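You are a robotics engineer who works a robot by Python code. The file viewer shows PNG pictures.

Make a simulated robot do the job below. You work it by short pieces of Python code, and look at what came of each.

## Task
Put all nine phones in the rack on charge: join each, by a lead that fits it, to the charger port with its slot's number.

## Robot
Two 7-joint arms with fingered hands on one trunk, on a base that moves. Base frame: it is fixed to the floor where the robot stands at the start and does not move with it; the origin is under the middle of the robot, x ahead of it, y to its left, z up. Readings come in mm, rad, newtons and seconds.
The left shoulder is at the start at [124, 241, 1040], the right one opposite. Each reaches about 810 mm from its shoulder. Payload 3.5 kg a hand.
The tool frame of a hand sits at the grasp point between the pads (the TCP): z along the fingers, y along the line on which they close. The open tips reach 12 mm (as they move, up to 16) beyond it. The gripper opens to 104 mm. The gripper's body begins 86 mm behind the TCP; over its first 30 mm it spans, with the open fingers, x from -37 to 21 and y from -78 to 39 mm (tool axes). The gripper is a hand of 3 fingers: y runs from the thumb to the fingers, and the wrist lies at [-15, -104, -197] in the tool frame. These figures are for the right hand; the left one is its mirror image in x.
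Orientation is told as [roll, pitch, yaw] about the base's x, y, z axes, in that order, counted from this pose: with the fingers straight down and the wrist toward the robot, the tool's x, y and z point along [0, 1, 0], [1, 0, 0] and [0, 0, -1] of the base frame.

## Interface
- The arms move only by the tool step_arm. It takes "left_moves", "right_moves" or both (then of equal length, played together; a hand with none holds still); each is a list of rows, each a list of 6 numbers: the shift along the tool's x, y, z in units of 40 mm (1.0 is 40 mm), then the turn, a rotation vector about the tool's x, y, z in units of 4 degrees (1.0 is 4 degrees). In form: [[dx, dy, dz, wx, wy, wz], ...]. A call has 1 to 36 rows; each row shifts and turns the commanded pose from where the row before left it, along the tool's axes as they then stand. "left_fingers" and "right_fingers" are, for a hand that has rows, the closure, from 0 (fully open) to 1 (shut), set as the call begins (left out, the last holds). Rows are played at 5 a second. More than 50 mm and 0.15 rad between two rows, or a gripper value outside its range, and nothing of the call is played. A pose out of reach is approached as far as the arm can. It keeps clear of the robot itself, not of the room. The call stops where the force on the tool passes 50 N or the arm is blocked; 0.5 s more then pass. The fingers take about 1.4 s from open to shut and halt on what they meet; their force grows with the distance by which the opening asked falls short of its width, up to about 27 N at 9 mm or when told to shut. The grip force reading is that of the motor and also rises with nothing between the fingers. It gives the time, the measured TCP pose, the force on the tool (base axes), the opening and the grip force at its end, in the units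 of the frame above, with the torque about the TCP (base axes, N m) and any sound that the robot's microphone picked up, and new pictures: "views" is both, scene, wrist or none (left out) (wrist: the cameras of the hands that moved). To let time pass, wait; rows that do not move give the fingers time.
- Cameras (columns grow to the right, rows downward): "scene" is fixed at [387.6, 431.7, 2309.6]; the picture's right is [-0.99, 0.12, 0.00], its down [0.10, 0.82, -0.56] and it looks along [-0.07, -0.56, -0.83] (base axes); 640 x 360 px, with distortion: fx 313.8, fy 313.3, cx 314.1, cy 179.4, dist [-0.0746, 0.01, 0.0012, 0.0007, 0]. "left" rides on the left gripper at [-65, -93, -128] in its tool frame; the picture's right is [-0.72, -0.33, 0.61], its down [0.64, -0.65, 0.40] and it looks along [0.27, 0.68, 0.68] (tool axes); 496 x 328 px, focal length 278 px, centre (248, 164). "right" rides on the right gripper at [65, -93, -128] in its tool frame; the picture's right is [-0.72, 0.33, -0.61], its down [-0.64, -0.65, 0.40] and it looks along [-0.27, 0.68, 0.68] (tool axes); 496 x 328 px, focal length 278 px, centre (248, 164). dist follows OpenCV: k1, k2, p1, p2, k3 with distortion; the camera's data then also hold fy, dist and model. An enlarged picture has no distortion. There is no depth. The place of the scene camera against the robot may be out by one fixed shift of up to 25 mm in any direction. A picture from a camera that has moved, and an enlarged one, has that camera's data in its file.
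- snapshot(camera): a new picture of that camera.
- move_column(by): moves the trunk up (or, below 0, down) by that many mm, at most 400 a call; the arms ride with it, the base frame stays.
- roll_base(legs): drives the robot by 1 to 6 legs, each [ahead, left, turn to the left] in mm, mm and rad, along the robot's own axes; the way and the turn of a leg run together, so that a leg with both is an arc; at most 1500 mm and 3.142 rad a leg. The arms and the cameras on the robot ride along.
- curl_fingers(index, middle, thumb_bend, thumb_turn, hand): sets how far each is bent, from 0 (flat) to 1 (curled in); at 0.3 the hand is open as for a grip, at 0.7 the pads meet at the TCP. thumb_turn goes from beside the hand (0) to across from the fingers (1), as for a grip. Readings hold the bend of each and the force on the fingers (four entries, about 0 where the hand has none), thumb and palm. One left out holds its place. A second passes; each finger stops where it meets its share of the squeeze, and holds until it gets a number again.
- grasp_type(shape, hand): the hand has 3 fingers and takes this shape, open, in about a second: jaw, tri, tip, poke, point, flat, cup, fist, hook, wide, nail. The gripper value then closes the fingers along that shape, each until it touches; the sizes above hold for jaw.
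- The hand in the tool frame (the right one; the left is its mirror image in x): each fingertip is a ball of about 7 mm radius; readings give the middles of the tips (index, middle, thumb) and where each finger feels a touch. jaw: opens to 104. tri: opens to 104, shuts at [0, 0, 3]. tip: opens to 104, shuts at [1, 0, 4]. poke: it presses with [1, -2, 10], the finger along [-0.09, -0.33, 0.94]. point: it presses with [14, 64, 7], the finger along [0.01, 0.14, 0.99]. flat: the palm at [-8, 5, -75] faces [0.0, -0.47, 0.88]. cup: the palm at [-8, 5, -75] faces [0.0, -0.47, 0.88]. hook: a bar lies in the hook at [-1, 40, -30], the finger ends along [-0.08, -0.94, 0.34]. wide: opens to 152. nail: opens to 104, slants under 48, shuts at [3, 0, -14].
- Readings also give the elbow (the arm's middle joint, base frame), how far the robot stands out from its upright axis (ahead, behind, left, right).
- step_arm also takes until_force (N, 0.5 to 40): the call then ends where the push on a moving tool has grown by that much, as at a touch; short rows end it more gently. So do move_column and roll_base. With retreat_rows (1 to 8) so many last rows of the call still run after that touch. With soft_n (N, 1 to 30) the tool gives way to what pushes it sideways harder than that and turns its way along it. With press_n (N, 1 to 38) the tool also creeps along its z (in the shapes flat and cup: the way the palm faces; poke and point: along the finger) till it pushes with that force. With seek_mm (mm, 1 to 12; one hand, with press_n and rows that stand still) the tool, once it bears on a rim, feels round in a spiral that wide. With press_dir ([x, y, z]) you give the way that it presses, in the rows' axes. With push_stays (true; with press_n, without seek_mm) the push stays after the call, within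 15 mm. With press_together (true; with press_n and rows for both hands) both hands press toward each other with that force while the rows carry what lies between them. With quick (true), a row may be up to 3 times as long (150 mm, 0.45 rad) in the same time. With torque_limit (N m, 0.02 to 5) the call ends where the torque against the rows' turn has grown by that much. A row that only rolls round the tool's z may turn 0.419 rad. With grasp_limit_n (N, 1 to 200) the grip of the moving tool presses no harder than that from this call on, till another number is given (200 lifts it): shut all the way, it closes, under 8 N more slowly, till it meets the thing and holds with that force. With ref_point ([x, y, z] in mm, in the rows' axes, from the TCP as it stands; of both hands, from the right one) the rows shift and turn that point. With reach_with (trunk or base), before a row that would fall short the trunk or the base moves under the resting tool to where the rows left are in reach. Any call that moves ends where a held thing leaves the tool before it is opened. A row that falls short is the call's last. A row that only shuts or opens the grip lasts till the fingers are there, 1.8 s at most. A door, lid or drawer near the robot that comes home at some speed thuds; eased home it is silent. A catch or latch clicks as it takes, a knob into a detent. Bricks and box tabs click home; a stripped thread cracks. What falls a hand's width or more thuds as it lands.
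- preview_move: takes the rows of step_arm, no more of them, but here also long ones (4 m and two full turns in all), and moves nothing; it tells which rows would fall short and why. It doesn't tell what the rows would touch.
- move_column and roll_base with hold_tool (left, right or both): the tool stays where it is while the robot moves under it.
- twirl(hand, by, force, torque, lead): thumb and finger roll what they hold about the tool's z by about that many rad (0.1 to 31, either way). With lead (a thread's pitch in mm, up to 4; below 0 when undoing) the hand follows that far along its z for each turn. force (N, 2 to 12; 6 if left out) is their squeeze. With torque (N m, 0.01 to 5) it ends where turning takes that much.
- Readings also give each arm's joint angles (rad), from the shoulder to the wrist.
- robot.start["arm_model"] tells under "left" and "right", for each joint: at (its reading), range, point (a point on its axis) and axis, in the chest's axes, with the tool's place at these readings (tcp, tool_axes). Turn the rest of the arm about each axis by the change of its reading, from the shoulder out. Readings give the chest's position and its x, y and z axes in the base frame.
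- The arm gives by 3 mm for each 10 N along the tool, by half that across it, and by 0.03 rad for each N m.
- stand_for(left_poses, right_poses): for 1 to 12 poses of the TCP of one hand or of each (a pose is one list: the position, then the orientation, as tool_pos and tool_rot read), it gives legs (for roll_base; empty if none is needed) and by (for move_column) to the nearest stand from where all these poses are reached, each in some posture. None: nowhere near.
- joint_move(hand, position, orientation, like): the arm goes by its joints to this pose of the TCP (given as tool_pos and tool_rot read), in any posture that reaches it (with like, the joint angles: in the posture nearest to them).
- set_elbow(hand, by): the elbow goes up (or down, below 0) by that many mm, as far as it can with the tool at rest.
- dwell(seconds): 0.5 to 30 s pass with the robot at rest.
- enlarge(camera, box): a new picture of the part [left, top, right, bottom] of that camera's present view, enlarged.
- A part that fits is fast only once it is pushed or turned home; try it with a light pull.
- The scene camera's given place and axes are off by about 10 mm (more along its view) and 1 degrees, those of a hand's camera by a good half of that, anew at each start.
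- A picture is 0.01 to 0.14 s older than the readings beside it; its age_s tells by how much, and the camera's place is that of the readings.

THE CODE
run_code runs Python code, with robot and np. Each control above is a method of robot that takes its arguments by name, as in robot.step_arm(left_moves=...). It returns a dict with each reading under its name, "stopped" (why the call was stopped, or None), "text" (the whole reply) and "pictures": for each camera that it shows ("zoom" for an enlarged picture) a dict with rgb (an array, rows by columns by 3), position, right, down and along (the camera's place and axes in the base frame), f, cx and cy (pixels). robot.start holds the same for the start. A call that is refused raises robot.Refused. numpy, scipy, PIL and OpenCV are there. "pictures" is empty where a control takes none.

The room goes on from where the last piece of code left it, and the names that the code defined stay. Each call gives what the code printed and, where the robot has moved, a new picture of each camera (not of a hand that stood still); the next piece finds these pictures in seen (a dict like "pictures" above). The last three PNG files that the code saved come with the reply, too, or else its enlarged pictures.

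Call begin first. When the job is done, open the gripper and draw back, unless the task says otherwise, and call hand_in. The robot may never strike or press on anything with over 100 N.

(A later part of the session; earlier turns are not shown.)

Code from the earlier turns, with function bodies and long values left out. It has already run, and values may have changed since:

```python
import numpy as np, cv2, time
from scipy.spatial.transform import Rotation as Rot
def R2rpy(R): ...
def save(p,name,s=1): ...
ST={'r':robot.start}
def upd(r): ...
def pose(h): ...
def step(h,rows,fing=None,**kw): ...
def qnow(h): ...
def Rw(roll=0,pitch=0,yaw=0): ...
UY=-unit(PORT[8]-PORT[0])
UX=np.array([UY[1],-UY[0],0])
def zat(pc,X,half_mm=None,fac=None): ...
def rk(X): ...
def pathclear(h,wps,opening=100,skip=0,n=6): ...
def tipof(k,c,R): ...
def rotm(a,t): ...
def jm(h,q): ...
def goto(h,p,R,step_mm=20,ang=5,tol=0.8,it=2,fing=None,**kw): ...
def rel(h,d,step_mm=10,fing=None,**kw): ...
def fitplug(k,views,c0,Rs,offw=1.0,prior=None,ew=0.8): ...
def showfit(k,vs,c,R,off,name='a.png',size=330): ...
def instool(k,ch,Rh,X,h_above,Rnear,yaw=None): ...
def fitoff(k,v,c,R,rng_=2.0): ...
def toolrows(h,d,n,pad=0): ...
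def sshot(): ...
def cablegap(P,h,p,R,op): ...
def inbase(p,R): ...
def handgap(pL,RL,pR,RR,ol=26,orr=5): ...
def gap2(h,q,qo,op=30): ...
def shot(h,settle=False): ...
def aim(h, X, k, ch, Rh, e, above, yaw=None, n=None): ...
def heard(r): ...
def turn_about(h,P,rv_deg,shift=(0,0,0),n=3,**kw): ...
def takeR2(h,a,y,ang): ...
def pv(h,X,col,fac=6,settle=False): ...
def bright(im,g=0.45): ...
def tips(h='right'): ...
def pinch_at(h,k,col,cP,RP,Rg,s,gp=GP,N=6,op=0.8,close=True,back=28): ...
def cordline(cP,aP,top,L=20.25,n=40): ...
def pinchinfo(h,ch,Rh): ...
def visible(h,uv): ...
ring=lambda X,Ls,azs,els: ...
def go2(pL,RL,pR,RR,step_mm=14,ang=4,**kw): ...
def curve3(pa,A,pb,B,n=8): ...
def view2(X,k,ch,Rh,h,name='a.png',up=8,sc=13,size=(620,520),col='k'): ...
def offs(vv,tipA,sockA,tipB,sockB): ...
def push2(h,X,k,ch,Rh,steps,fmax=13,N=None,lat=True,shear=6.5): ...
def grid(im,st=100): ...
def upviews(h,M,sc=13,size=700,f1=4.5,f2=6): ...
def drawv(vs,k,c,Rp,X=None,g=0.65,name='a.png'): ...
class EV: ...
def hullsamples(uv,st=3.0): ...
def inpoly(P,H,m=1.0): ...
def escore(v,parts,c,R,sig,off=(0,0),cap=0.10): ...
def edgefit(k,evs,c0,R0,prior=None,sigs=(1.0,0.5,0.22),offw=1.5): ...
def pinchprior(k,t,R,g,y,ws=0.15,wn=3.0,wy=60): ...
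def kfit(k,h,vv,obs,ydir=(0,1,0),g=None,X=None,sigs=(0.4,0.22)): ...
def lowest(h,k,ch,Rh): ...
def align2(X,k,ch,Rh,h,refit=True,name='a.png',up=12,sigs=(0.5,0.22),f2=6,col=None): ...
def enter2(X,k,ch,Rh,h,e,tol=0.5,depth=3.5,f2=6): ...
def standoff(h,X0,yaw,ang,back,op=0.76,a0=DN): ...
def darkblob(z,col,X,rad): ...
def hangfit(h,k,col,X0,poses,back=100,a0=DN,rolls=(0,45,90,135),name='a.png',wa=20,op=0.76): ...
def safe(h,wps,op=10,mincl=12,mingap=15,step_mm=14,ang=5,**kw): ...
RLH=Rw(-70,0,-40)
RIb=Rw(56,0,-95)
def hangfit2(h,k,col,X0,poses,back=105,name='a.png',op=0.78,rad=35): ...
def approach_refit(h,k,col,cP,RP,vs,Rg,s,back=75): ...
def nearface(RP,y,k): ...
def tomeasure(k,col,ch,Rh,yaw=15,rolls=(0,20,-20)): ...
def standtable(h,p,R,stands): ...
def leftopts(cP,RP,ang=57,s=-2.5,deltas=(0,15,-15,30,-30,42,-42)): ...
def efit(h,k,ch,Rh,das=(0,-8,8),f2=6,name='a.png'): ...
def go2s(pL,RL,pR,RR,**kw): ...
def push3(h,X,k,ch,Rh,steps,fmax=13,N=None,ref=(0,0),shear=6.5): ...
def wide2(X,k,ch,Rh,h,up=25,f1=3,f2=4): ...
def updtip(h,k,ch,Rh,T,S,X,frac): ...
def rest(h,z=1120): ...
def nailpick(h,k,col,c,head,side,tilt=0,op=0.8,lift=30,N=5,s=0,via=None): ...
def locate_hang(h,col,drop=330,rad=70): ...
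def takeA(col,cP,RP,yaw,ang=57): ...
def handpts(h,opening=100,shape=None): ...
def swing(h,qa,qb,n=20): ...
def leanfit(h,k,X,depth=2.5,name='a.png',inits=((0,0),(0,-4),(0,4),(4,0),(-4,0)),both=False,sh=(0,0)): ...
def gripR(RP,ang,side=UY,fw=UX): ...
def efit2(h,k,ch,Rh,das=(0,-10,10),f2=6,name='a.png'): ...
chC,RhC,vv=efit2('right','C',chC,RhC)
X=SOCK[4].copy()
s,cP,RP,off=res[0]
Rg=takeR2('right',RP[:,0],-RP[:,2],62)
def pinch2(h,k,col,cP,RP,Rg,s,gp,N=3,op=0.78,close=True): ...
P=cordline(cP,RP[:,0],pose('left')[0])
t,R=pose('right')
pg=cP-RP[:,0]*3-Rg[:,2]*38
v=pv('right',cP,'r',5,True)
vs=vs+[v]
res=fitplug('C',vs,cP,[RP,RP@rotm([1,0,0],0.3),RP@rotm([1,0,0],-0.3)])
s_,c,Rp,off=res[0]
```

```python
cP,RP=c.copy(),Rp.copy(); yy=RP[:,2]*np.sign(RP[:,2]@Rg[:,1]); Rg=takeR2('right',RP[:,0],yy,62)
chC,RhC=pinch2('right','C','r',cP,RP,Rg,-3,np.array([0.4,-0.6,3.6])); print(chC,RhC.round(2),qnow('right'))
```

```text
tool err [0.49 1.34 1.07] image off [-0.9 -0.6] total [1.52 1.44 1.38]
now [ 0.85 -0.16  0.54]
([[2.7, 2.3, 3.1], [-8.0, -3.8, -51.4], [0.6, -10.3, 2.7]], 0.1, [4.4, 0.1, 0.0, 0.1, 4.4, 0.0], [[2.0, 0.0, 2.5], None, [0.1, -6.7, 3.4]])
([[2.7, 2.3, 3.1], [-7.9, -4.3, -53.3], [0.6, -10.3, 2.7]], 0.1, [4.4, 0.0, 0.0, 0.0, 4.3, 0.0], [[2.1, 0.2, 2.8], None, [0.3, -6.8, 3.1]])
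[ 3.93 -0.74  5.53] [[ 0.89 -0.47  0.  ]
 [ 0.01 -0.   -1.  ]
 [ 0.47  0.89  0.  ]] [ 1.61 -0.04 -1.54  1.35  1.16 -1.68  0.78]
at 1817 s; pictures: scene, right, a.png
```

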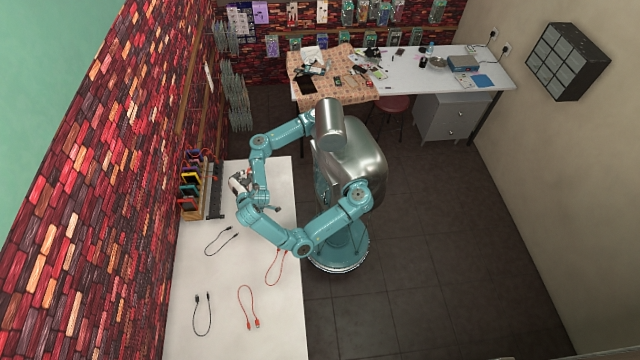

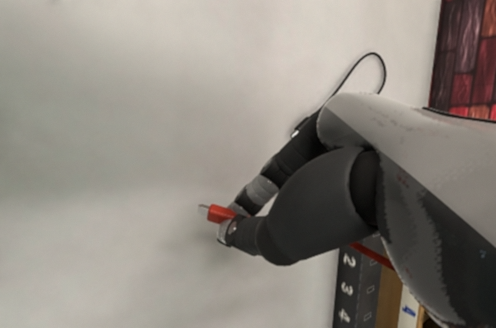

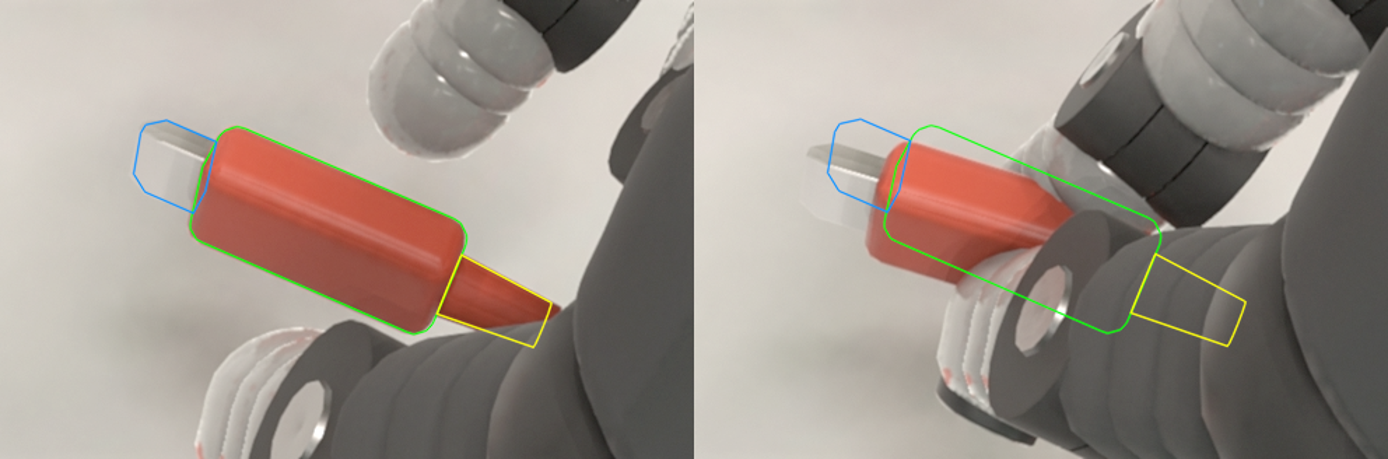

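```python
r=step('right',[[0.0]*6]*3,None,grasp_limit_n=5); print(tips('right'))
r=safe('right',[(np.array([570,-395,985.]),Rw(-35,10,62))],op=10,step_mm=14); print(qnow('right'))
r=safe('left',[inbase([498,30,1210],RLH)],op=10,step_mm=16)
r=safe('right',[(np.array([680,-450,1030.]),Rw(-60,0,88))],op=10,step_mm=14); print(qnow('right'),tips('right'))
r=safe('left',[inbase([530,50,1120],RIb)],op=10,step_mm=16); print(qnow('left'))
r=safe('right',[(np.array([690,-420,1010.]),Rw(-62,0,90))],op=10,step_mm=14)
r=safe('left',[(np.array([625,-265,1085.]),Rw(60,-3,-78))],op=10,step_mm=16); print(qnow('left'),tips('left'),tips('right'))
chC=chC+[0.5,-2.5,0]
chC,RhC,vv=efit2('right','C',chC,RhC)
```

```text
([[1.7, 2.4, 3.8], [-8.3, -2.9, -55.4], [0.6, -10.3, 2.7]], 0.1, [6.0, 0.1, 0.1, 0.0, 6.0, 0.1], [[2.2, 0.4, 2.8], None, [0.0, -7.4, 2.8]])
[ 1.74  0.34 -1.65  2.06  0.84 -1.57  0.67]
[ 1.77  0.84 -1.8   2.2   0.3  -0.91  0.24] ([[1.7, 2.4, 3.8], [-8.3, -2.9, -55.4], [-0.9, -8.7, 3.2]], 0.1, [5.9, 0.1, 0.1, 0.0, 6.0, 0.1], [[1.6, 0.5, 3.1], None, [-0.3, -6.3, 3.5]])
[ 1.16  0.51 -0.7   2.16  0.91 -1.28 -0.76]
[ 1.02  0.56 -0.69  2.12  0.8  -1.09 -0.83] ([[-0.6, 8.0, 4.8], [8.3, -2.1, -58.8], [0.4, -10.4, 3.0]], 0.1, [8.1, 0.1, 0.0, 0.1, 7.9, 0.0], [[-1.5, 4.3, 4.8], None, [-0.3, -4.0, 3.7]]) ([[2.4, 2.9, 3.5], [-8.3, -2.9, -55.4], [-0.9, -8.7, 3.2]], 0.1, [5.0, 0.0, 0.1, 0.0, 5.0, 0.0], [[1.4, 0.1, 4.3], None, [0.3, -5.9, 2.9]])
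0 -47.4 [ 5.4  -2.25  2.55] [ 0.9  -0.12  0.42] [-0.33  0.51  0.16 -0.38]
-10 -43.9 [ 5.46 -1.92  2.39] [ 0.89 -0.13  0.44] [-0.16  0.53  0.33 -0.42]
10 -47.1 [ 5.43 -2.11  2.62] [ 0.9  -0.12  0.42] [-0.25  0.49  0.23 -0.45]
pinch centre in plug frame [-3.8  2.8  0.8] pinch line [ 0.14 -0.21 -0.97]
at 1832 s; pictures: scene, right, left, a.png
```

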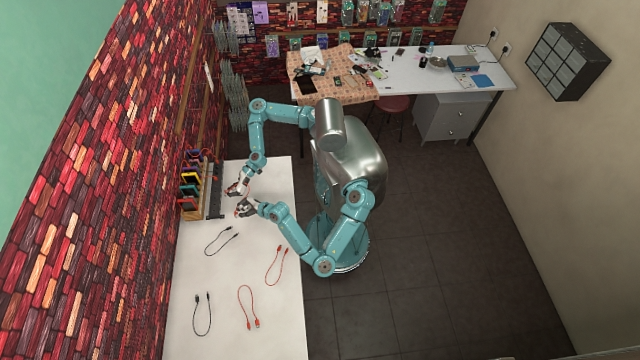

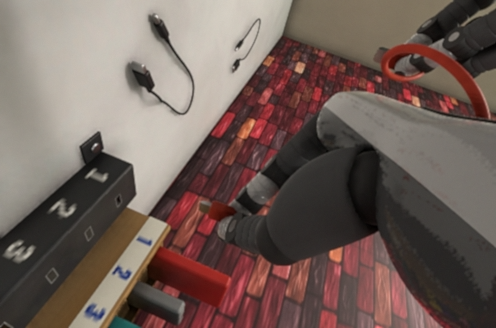

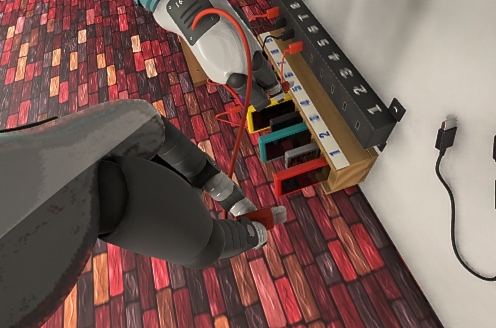

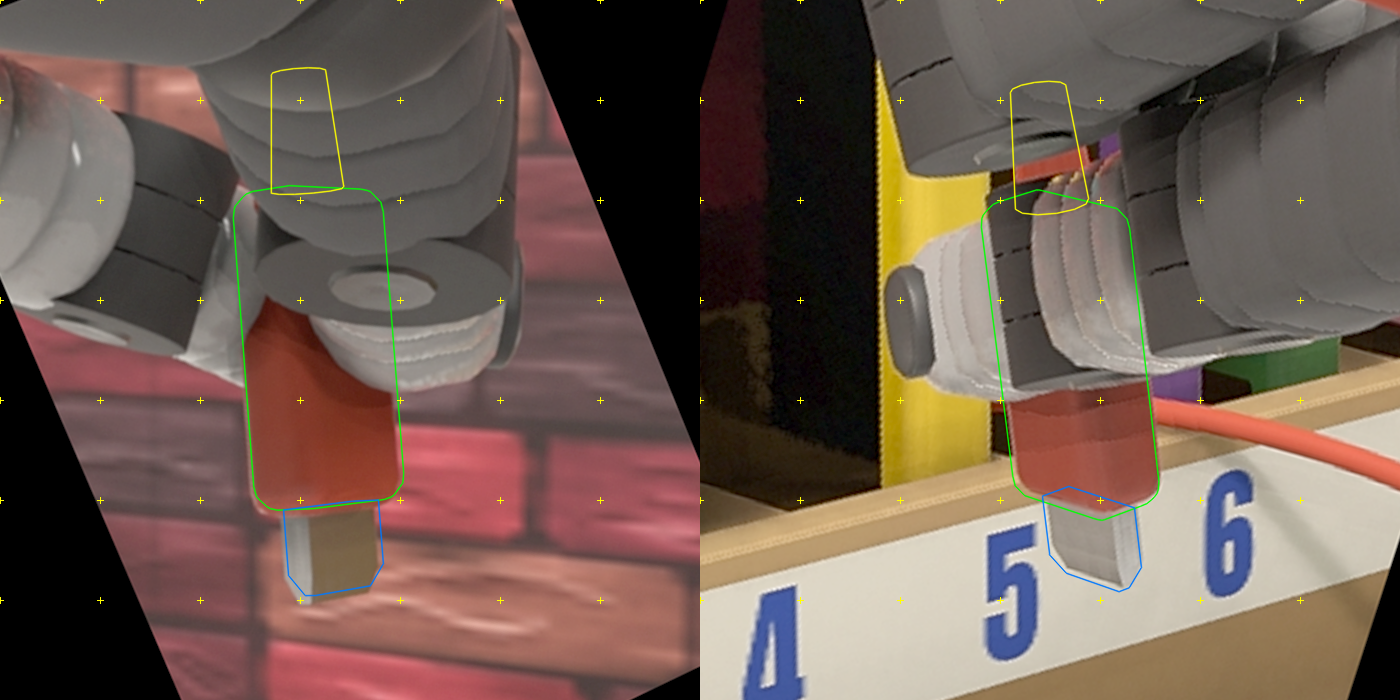

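```python
t,R=pose('right'); z=zat(sshot(),t+[-50,60,50],fac=7); z2=zat(shot('left'),t-R[:,2]*70+[0,40,20],fac=2.2)
save(np.hstack([bright(z['rgb'][:328],0.8),bright(z2['rgb'],0.8)]),'a.png',1.25)
pS,RS=instool('C',chC,RhC,X,25,R); print(pS,np.degrees(R2rpy(RS))); print(pathclear('right',[(pS+[-30,0,40],RS),(pS,RS),(pS-[0,0,29],RS)],10))
```

```text
[ 883.   -551.04 1072.96] [-64.68  -6.8   95.7 ]
(np.float64(0.04564801206322104), np.float64(9.21016879161851), array([ 1.89,  0.81, -2.08,  1.27,  0.5 ,  0.19,  0.06]))
at 1832 s; pictures: a.png
```

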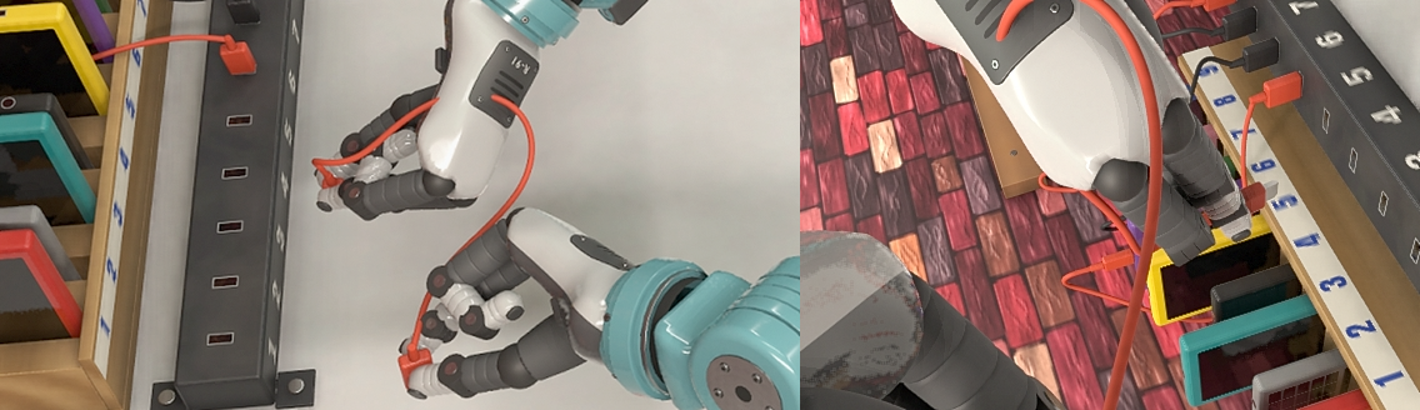

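```python
pL,RL=pose('left'); r=safe('left',[(np.array([650,-300,1190.]),RL)],op=10,step_mm=10); print(r['left_wrist_force'],r['right_wrist_force'],tips('left')[2])
z=zat(sshot(),t+[-30,60,90],fac=7); ims=[bright(z['rgb'][:328],0.8)]
r=safe('left',[(np.array([730,-330,1240.]),RL)],op=10,step_mm=8); print(r['left_wrist_force'],r['right_wrist_force'],tips('left')[2],tips('right')[2])
z=zat(sshot(),t+[-10,60,110],fac=7); ims.append(bright(z['rgb'][:328],0.8)); save(np.hstack(ims),'a.png',1.1)
```

```text
[-0.5, 0.0, 0.1] [-0.8, -1.0, 0.6] [8.1, 0.0, 0.0, 0.1, 7.9, 0.1]
[0.1, 0.1, -0.1] [0.1, -0.2, 0.2] [8.0, 0.0, 0.0, 0.0, 8.2, 0.1] [5.5, 0.0, 0.0, 0.0, 5.5, 0.0]
at 1838 s; pictures: scene, left, a.png
```

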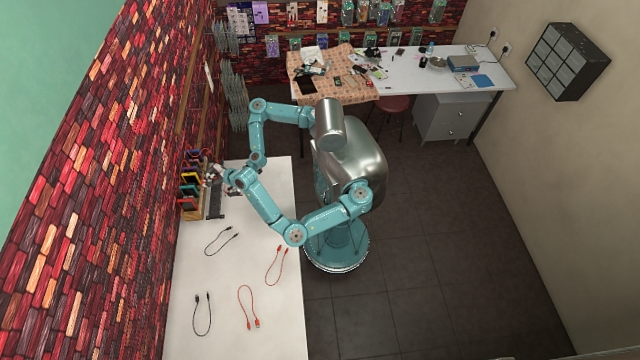

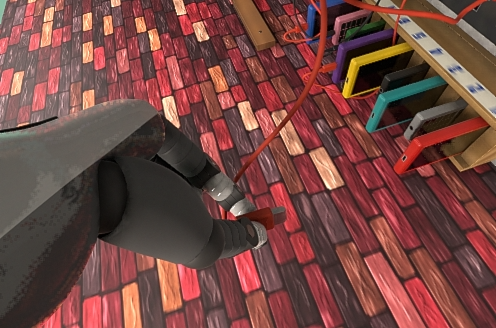

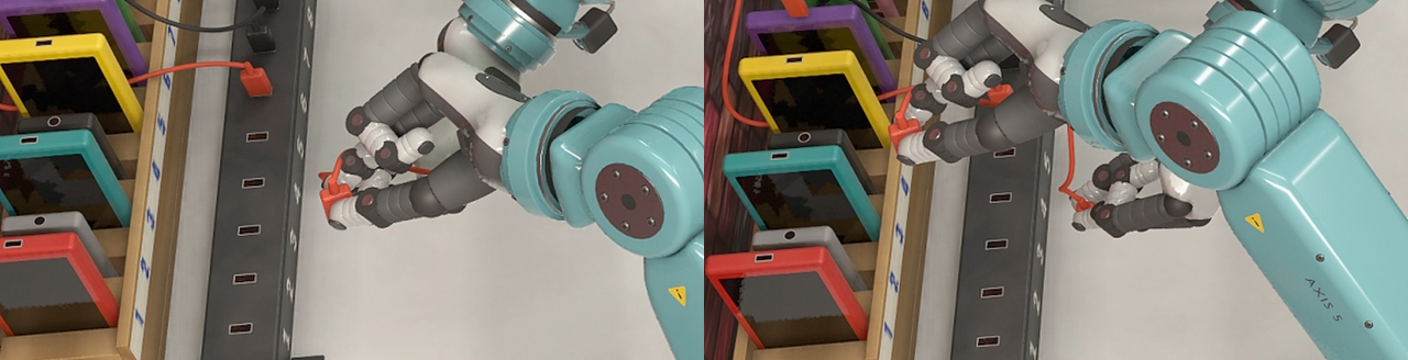

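```python
r=upd(robot.set_elbow(hand='right',by=-170)); print(qnow('right'),ST['r']['right_elbow'])
print(pathclear('right',[(pS+[-110,40,40],RS),(pS+[-30,0,40],RS),(pS,RS),(pS-[0,0,29],RS)],10))
go2s(np.array([790,-380,1230.]),Rw(60,-3,-76),pS+[-100,40,35],RS)
r=safe('right',[(pS+[-25,0,25],RS),(pS,RS)],op=10,step_mm=10,mincl=8); print(qnow('right'),tips('right'))
r=safe('left',[(X+np.array([-72,160,90]),Rw(60,-3,-74))],op=10,step_mm=12); print(qnow('left'),tips('left'))
e,chC,RhC,vv=align2(X,'C',chC,RhC,'right',f2=7)
```

```text
[ 0.92  0.58 -0.87  2.08  0.32 -1.05 -0.55] [456.8, -776.0, 1012.2]
(np.float64(0.0016502218207865562), np.float64(9.21016879161851), array([ 1.16,  0.73, -0.76,  1.27,  1.53, -0.57, -1.68]))
[ 1.22  0.73 -0.76  1.27  1.5  -0.63 -1.63] ([[2.6, 4.3, 4.1], [-8.3, -2.9, -55.4], [0.5, -8.2, 3.4]], 0.1, [5.5, 0.0, 0.0, 0.0, 5.4, 0.1], [[0.6, 1.2, 4.0], None, [-0.6, -4.6, 3.3]])
[ 1.54 -0.03 -1.1   1.06  0.77 -0.75 -0.79] ([[-0.6, 8.0, 4.8], [8.3, -2.1, -58.8], [0.4, -10.4, 3.0]], 0.1, [8.1, 0.1, 0.1, 0.1, 8.0, 0.0], [[-0.8, 4.1, 3.8], None, [0.2, -3.6, 4.3]])
to socket [ -2.47   0.88 -25.94] readings [ -2.5   0.7 -25.8] lean [0.8 1.2] yaw 2.0 score -38 [([-0.19, 0.31], 0.93), ([-0.06, 0.02], 0.89)] shift [-0.1  0.8  0.4]
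at 1848 s; pictures: scene, right, left, a.png
```

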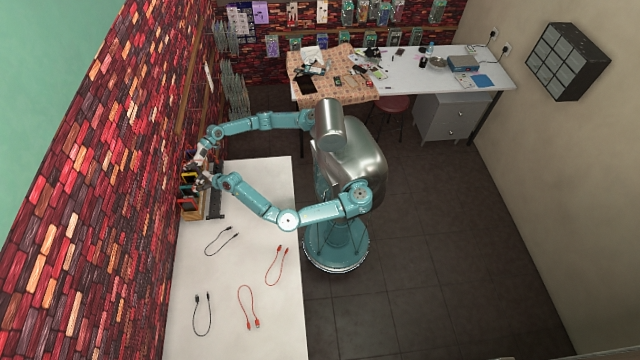

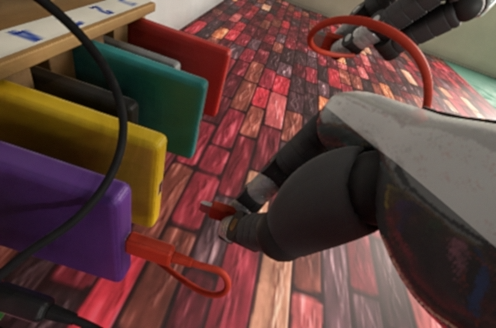

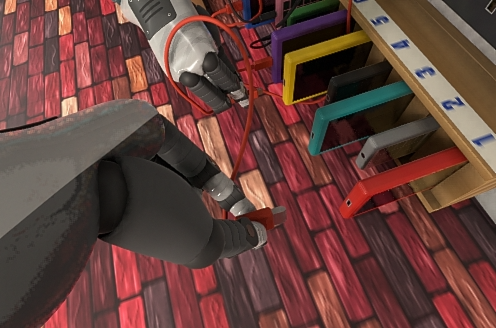

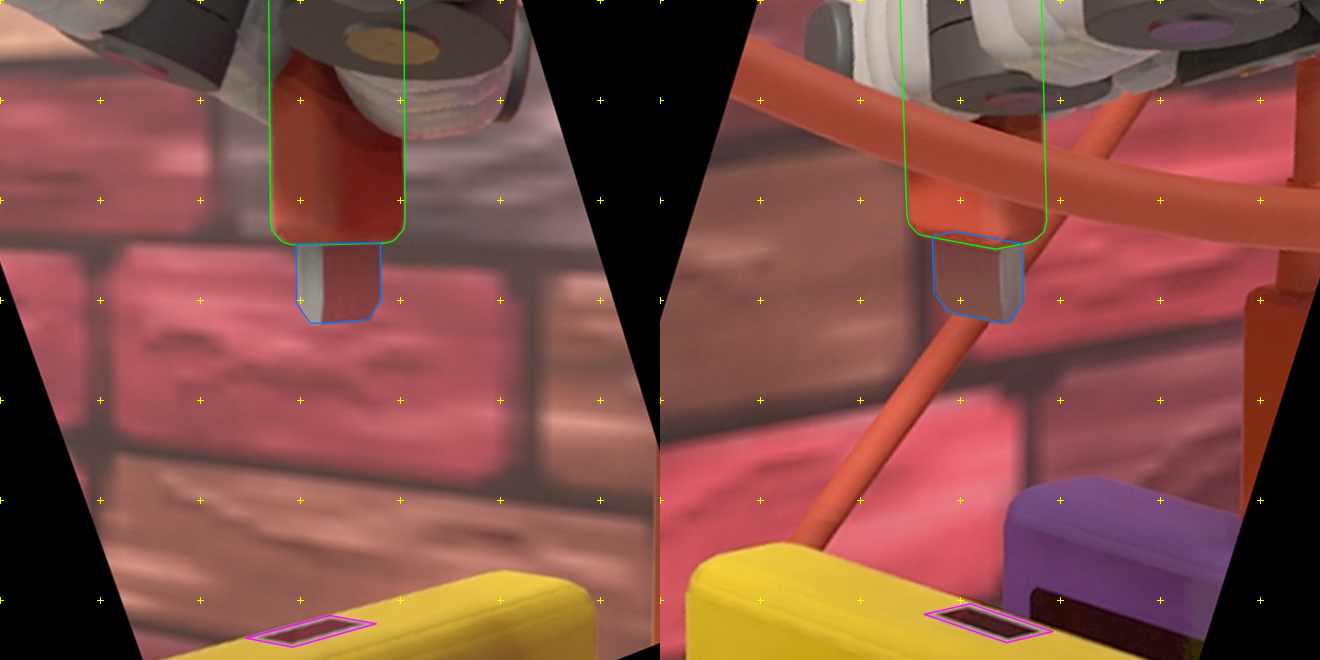

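```python
r,ang=aim('right',X,'C',chC,RhC,e,3.0); print(ang,r['right_wrist_force'])
r=rel('left',[0,12,8],6)
e,chC,RhC,vv=align2(X,'C',chC,RhC,'right',f2=7); print(tips('right'))
```

```text
2.457264858556592 [0.1, 0.3, -0.3]
to socket [ 1.13 -0.36 -1.81] readings [ 1.1 -0.3 -1.7] lean [0.2 0.2] yaw 0.1 score -43 [([-0.12, 0.34], 0.0), ([-0.04, -0.26], 0.88)] shift [-0.2  0.2  0.3]
([[2.6, 4.3, 4.1], [-8.3, -2.9, -55.4], [0.5, -8.2, 3.4]], 0.1, [5.5, 0.0, 0.0, 0.1, 5.5, 0.1], [[1.5, 1.3, 4.2], None, [-0.1, -5.3, 3.5]])
at 1850 s; pictures: scene, right, left, a.png
```

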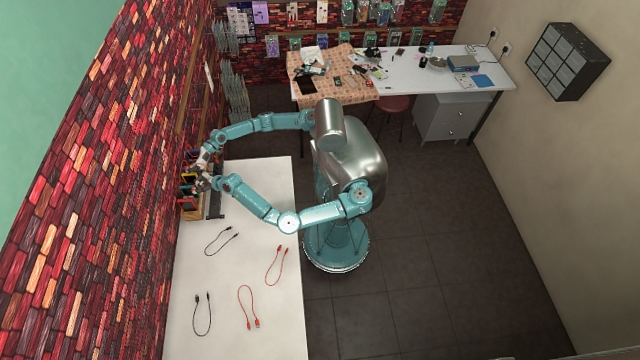

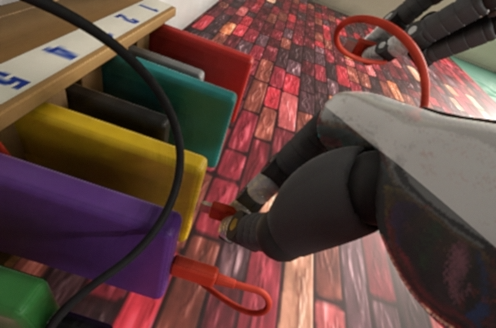

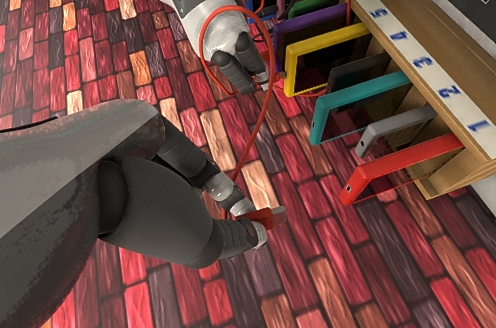

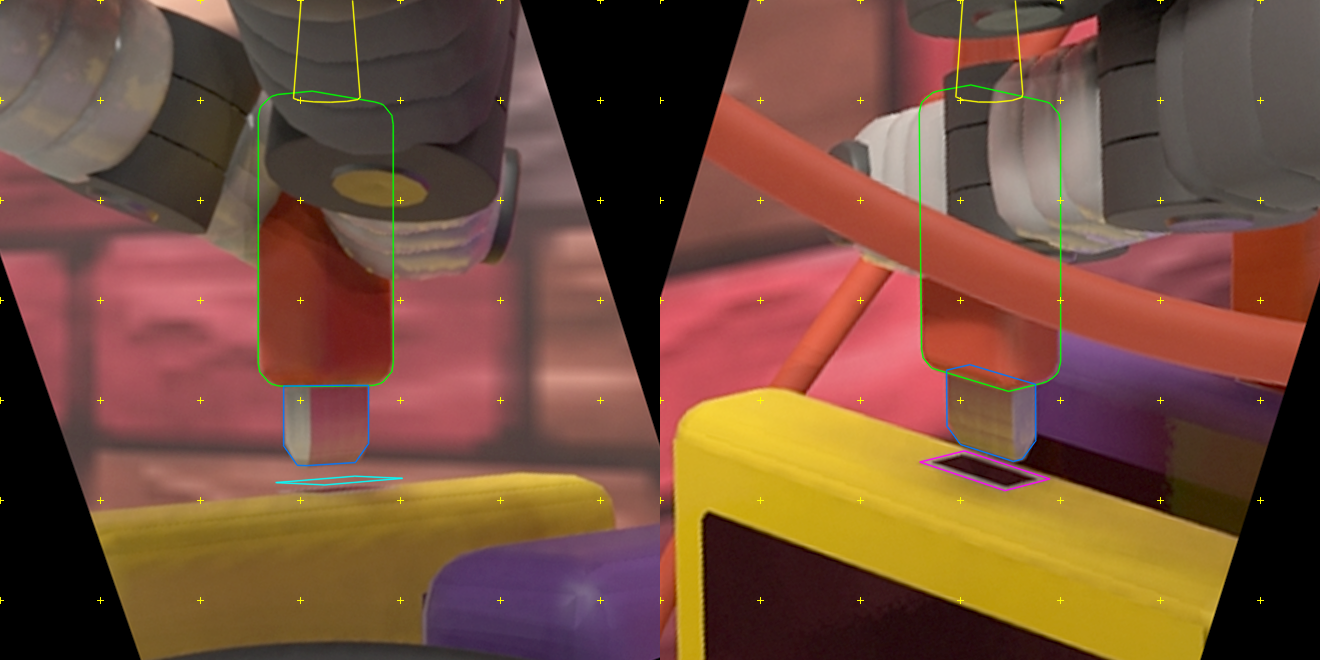

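```python
r=step('right',toolrows('right',[e[0]*0.8,e[1]*0.8,0],1,1))
e,chC,RhC,vv=align2(X,'C',chC,RhC,'right',f2=7,name='b.png')
if np.linalg.norm(e[:2])<1.0:
    r=step('right',toolrows('right',[e[0]*0.6,e[1]*0.6,e[2]+0.3],2)+toolrows('right',[0,0,-3.2],3,2)); t,R=pose('right')
    print('tip',np.round(rk(t+R@tipof('C',chC,RhC))-rk(X),1),'F',r['right_wrist_force'],tips('right'),heard(r))
    c,Rp,vv=leanfit('right','C',X,sh=(0,0),depth=2,inits=((0,0),),both=True)
```

```text
to socket [-0.35  0.26 -1.82] readings [-0.7  0.  -2.2] lean [0.3 0.4] yaw 0.9 score -45 [([-0.06, 0.16], 0.0), ([0.21, 0.3], 0.89)] shift [0.1 0.1 0.2]
tip [ 0.6  0.2 -2. ] F [0.3, 0.0, 2.3] ([[2.6, 4.3, 4.1], [-8.3, -2.9, -55.4], [0.5, -8.2, 3.4]], 0.1, [5.5, 0.0, 0.1, 0.0, 5.4, 0.0], [[0.8, 3.5, 3.7], None, [0.1, -3.8, 4.5]]) []
-39.6 tip [-0.3  0.2 -0.9] lean [ 1.6 -0. ] yaw -0.0 [-0.1  0.3  0.1 -0.3]
at 1853 s; pictures: scene, right, b.png, a.png
```

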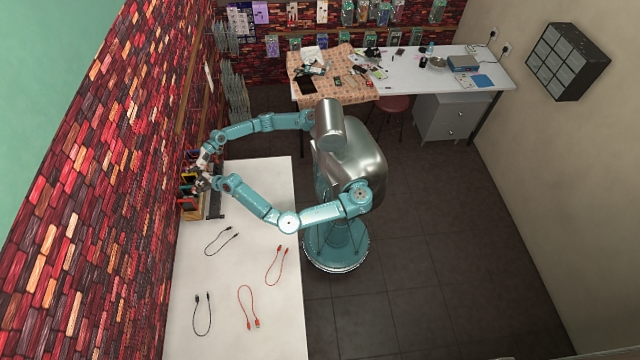

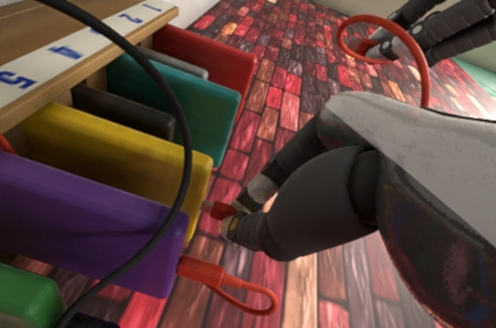

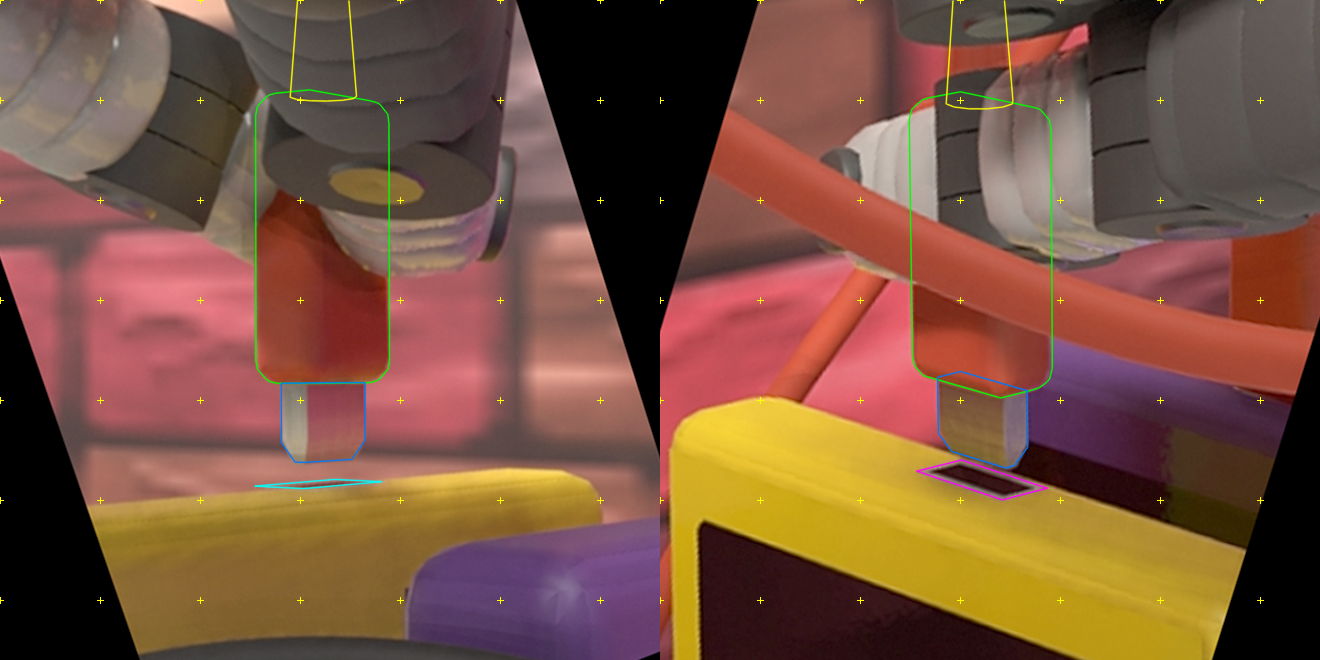

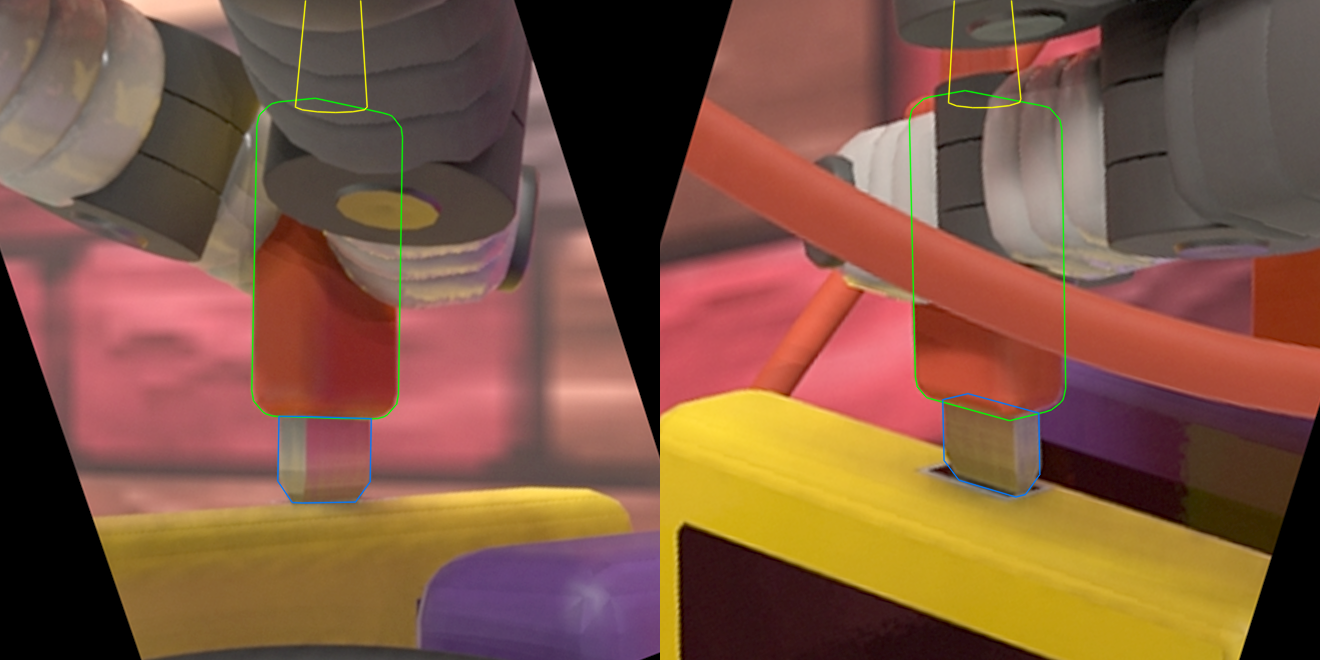

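```python
def close2(h,X,up=2,sc=30,size=600,f1=6,f2=12,name='a.png'):
    M=X+[0,0,up]; vv=upviews(h,M,sc=sc,size=size,f1=f1,f2=f2); save(np.hstack([grid(bright(v['rgb'],0.7)) for v in vv]),name); return vv
vv=close2('right',X)
```

```text
at 1853 s; pictures: a.png
```

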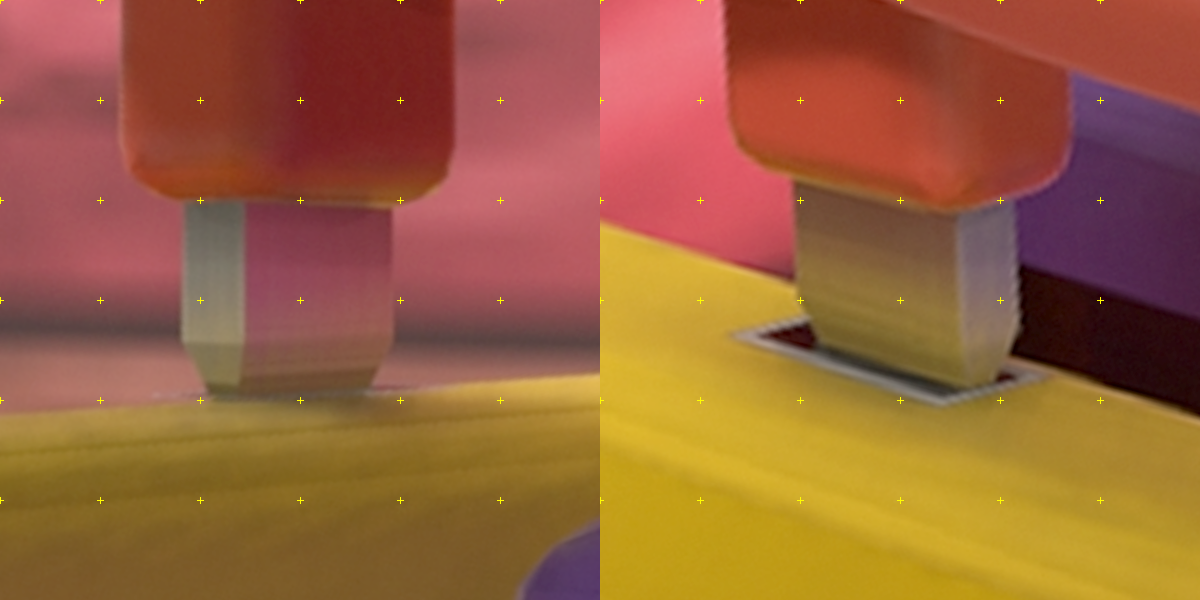

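```python
r=step('right',toolrows('right',UX*0.8+UY*0.25+[0,0,1.5],2,1)); print(r['right_wrist_force'])
r=step('right',toolrows('right',np.array([0,0,-2.5]),2,2)); t,R=pose('right'); print('tip',np.round(rk(t+R@tipof('C',chC,RhC))-rk(X),1),r['right_wrist_force'],tips('right'))
vv=close2('right',X)
```

```text
[1.0, -0.2, 1.3]
tip [ 1.3 -0.4 -2.5] [0.1, 0.5, 2.8] ([[1.0, 4.0, 2.8], [-8.3, -2.9, -55.4], [-0.1, -7.9, 1.9]], 0.1, [5.2, 0.1, 0.1, 0.0, 5.1, 0.1], [[1.0, 2.6, 2.4], None, [0.3, -4.2, 3.1]])
at 1854 s; pictures: scene, a.png
```

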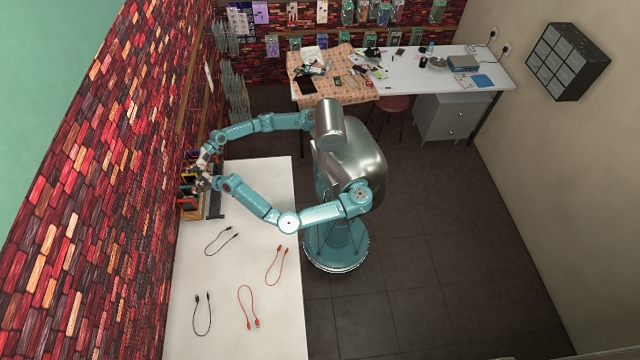

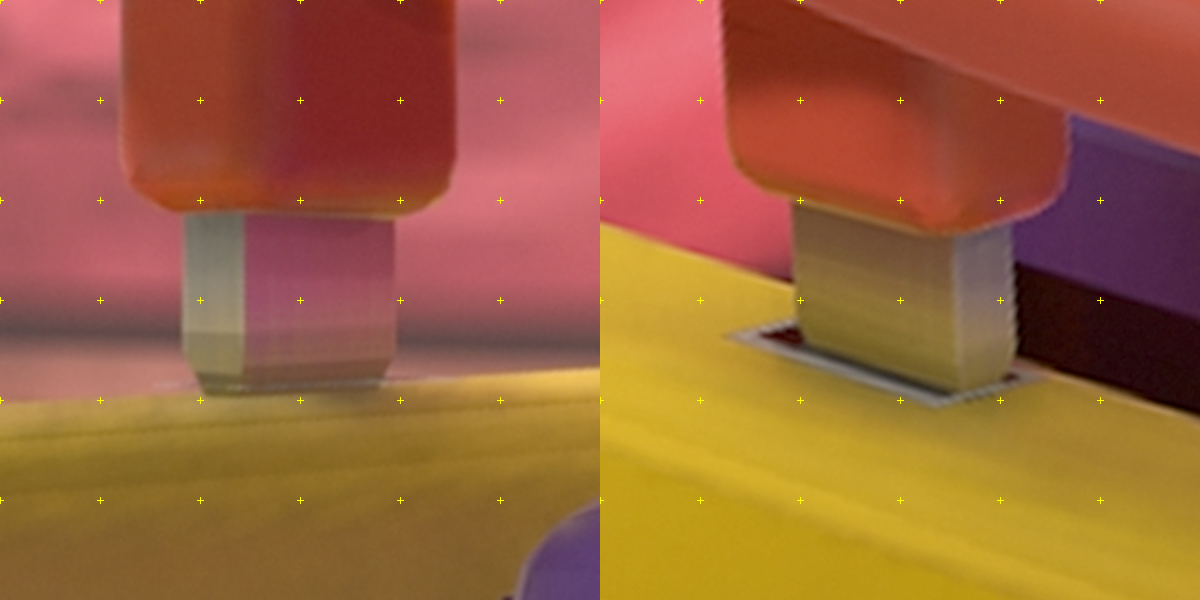

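```python
ok=push3('right',X,'C',chC,RhC,[1.5,1.5,1.5],fmax=5,N=7,ref=(1.2,-0.2))
c,Rp,vv=leanfit('right','C',X,sh=(0,0),depth=2.5,inits=((0,0),(3,0)),both=True)
```

```text
tip [ 0.4  0.8 -3. ] F [-0.2 -0.1  4.5] ff 8.7 0.1 8.3 [1.8 3.3 3.6] [-0.2 -8.3  3. ] None []
tip [ 1.  -0.3 -3.2] F [ 0.6 -0.9  4.4] ff 8.4 0.1 8.4 [1.8 3.3 3.6] [-0.7 -8.   2.7] None []
tip [ 1.8  0.5 -4.9] F [1.6 1.6 6.3] ff 8.3 0.0 7.9 [1.8 3.3 3.6] [-0.7 -8.   2.7] None []
-30.0 tip [-1.1 -1.4 -2.3] lean [4.4 2.7] yaw 1.0 [ 0.2 -0.1  0.4  0.3]
-29.2 tip [-1.  -1.2 -2.1] lean [4.2 2.5] yaw 1.0 [0.3 0.1 0.5 0.5]
at 1857 s; pictures: scene, a.png
```

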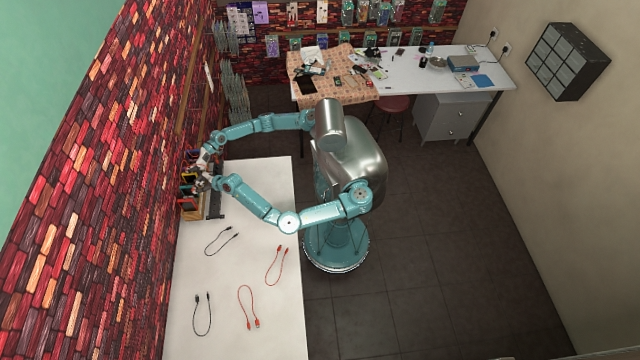

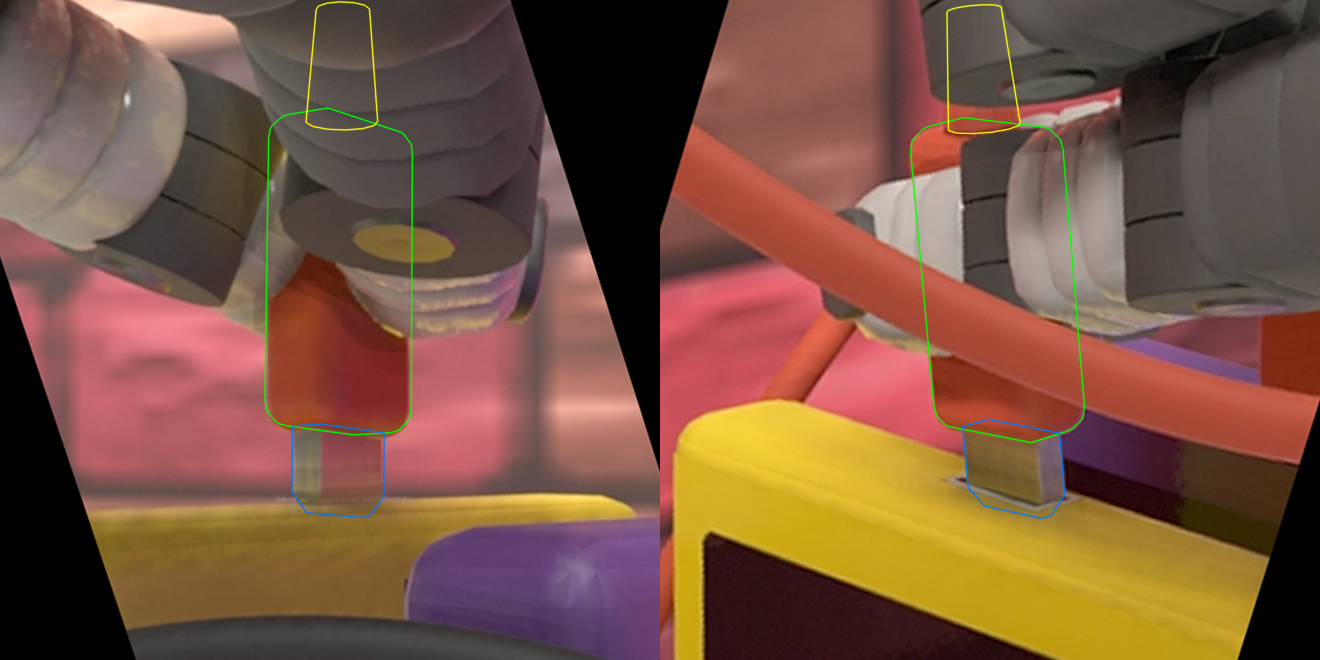

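```python
def straighten(h,k,c,Rp,gain=1.0,up=1.0,extra=(0,0)):
    lu,lv=np.degrees([-Rp[:,0]@UX,-Rp[:,0]@UY])+np.array(extra)
    if up: step(h,toolrows(h,np.array([0,0,up]),1,1))
    r=turn_about(h,tipof(k,c,Rp)+[0,0,1.5],(-UY*lu+UX*lv)*gain,n=3); r=step(h,[[0.0]*6]*2); print('after turn',r[h+'_wrist_force'],tips(h)[0],heard(r))
straighten('right','C',c,Rp,1.0,1.5,extra=(0.7,0))
c,Rp,vv=leanfit('right','C',X,sh=(-0.5,-0.7),depth=2.5,inits=((0,0),(3,0)),both=True)
t,R=pose('right'); chC,RhC=R.T@(c-t),R.T@Rp; pinchinfo('right',chC,RhC)
```

```text
after turn [0.1, 0.4, 5.0] [[1.8, 3.3, 3.6], [-7.7, -3.1, -59.5], [-0.7, -8.0, 2.7]] []
-28.2 tip [-0.7 -2.  -1.9] lean [-0.3 -1.2] yaw 0.7 [ 0.1 -0.2  0.3  0.3]
-28.0 tip [-0.6 -1.9 -1.8] lean [ 0.2 -0.2] yaw 0.5 [ 0.1 -0.1  0.5  0.4]
pinch centre in plug frame [-2.   1.5  2.1] pinch line [ 0.08 -0.09 -0.99]
at 1859 s; pictures: scene, right, a.png
```

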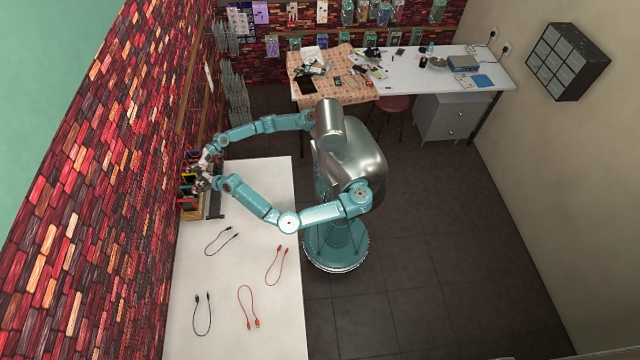

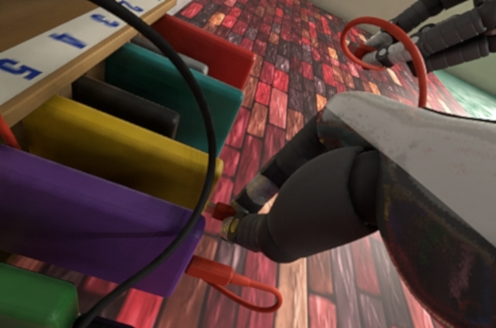

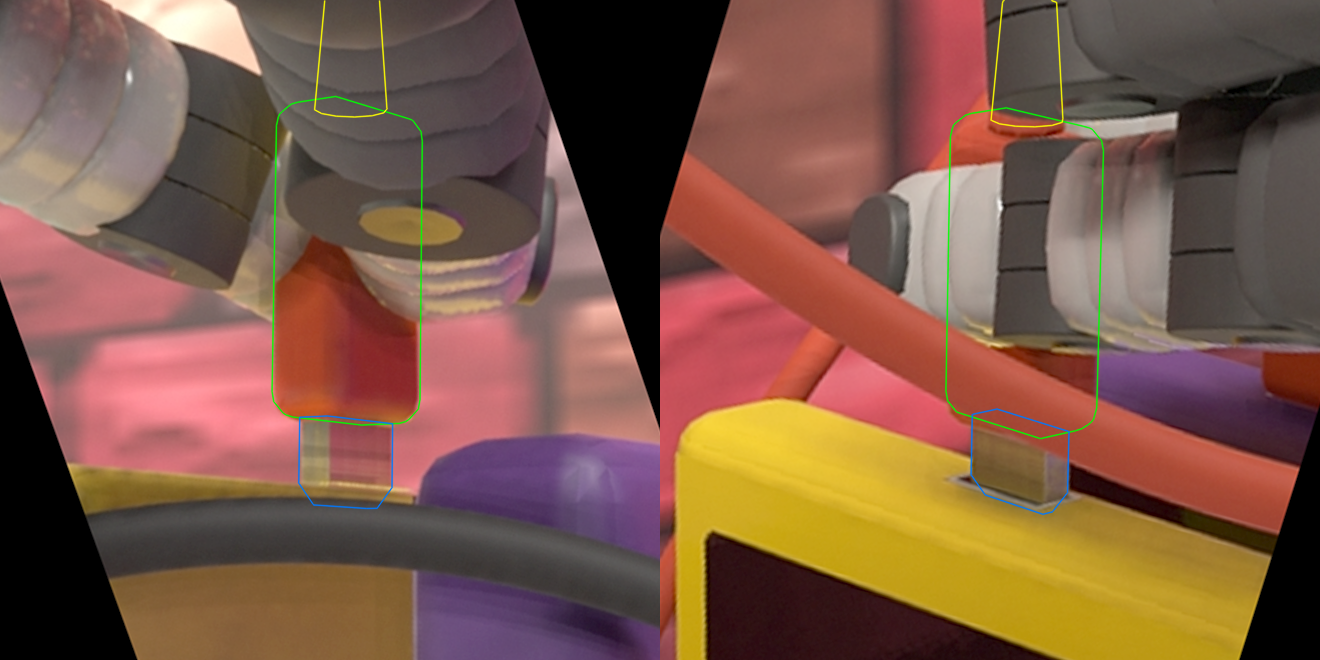

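```python
ok=push3('right',X,'C',chC,RhC,[1.5,1.5,1.5,1.5,1.5,1.5],fmax=9.5,N=9,ref=(-0.8,-1.2))
c,Rp,vv=leanfit('right','C',X,sh=(-0.5,-1),depth=6.3 if ok else 3,inits=((0,0),(3,0)),both=True)
```

```text
tip [-1.  -1.9 -2.2] F [0.  0.3 6.2] ff 10.7 0.1 10.0 [1.8 3.3 3.6] [-0.6 -7.2  1.8] None []
tip [-0.5 -0.2 -4. ] F [0.7 0.9 6.3] ff 10.8 0.0 10.2 [1.8 3.3 3.6] [-0.6 -7.2  1.8] None []
tip [-0.1 -0.7 -4.3] F [0.7 0.7 8.2] ff 11.0 0.0 10.1 [1.8 3.3 3.6] [-0.6 -7.2  1.8] None []
tip [ 1.2 -0.4 -5.4] F [ 0.3 -0.5  7.6] ff 11.1 0.0 10.2 [1.8 3.3 3.6] [-0.6 -7.2  1.8] None []
tip [-0.6  0.  -6.3] F [ 0.6 -0.2  9.1] ff 11.1 0.0 10.2 [1.8 3.3 3.6] [-2.3 -7.7  1.4] None []
tip [ 2.  -1.7 -8.9] F [-0.3 -0.2  7.5] ff 10.7 0.1 10.0 [1.8 3.3 3.6] [-0.8 -6.5  1.6] None ['heard: snap']
-14.2 tip [-0.2 -1.3 -5.3] lean [-5.4 -5.9] yaw 0.0 [0.1 0.1 0.1 0.1]
-11.3 tip [-0.2 -1.9 -5.5] lean [4.  2.7] yaw -0.1 [0.1 0.  0.1 0. ]
at 1863 s; pictures: scene, right, a.png
```

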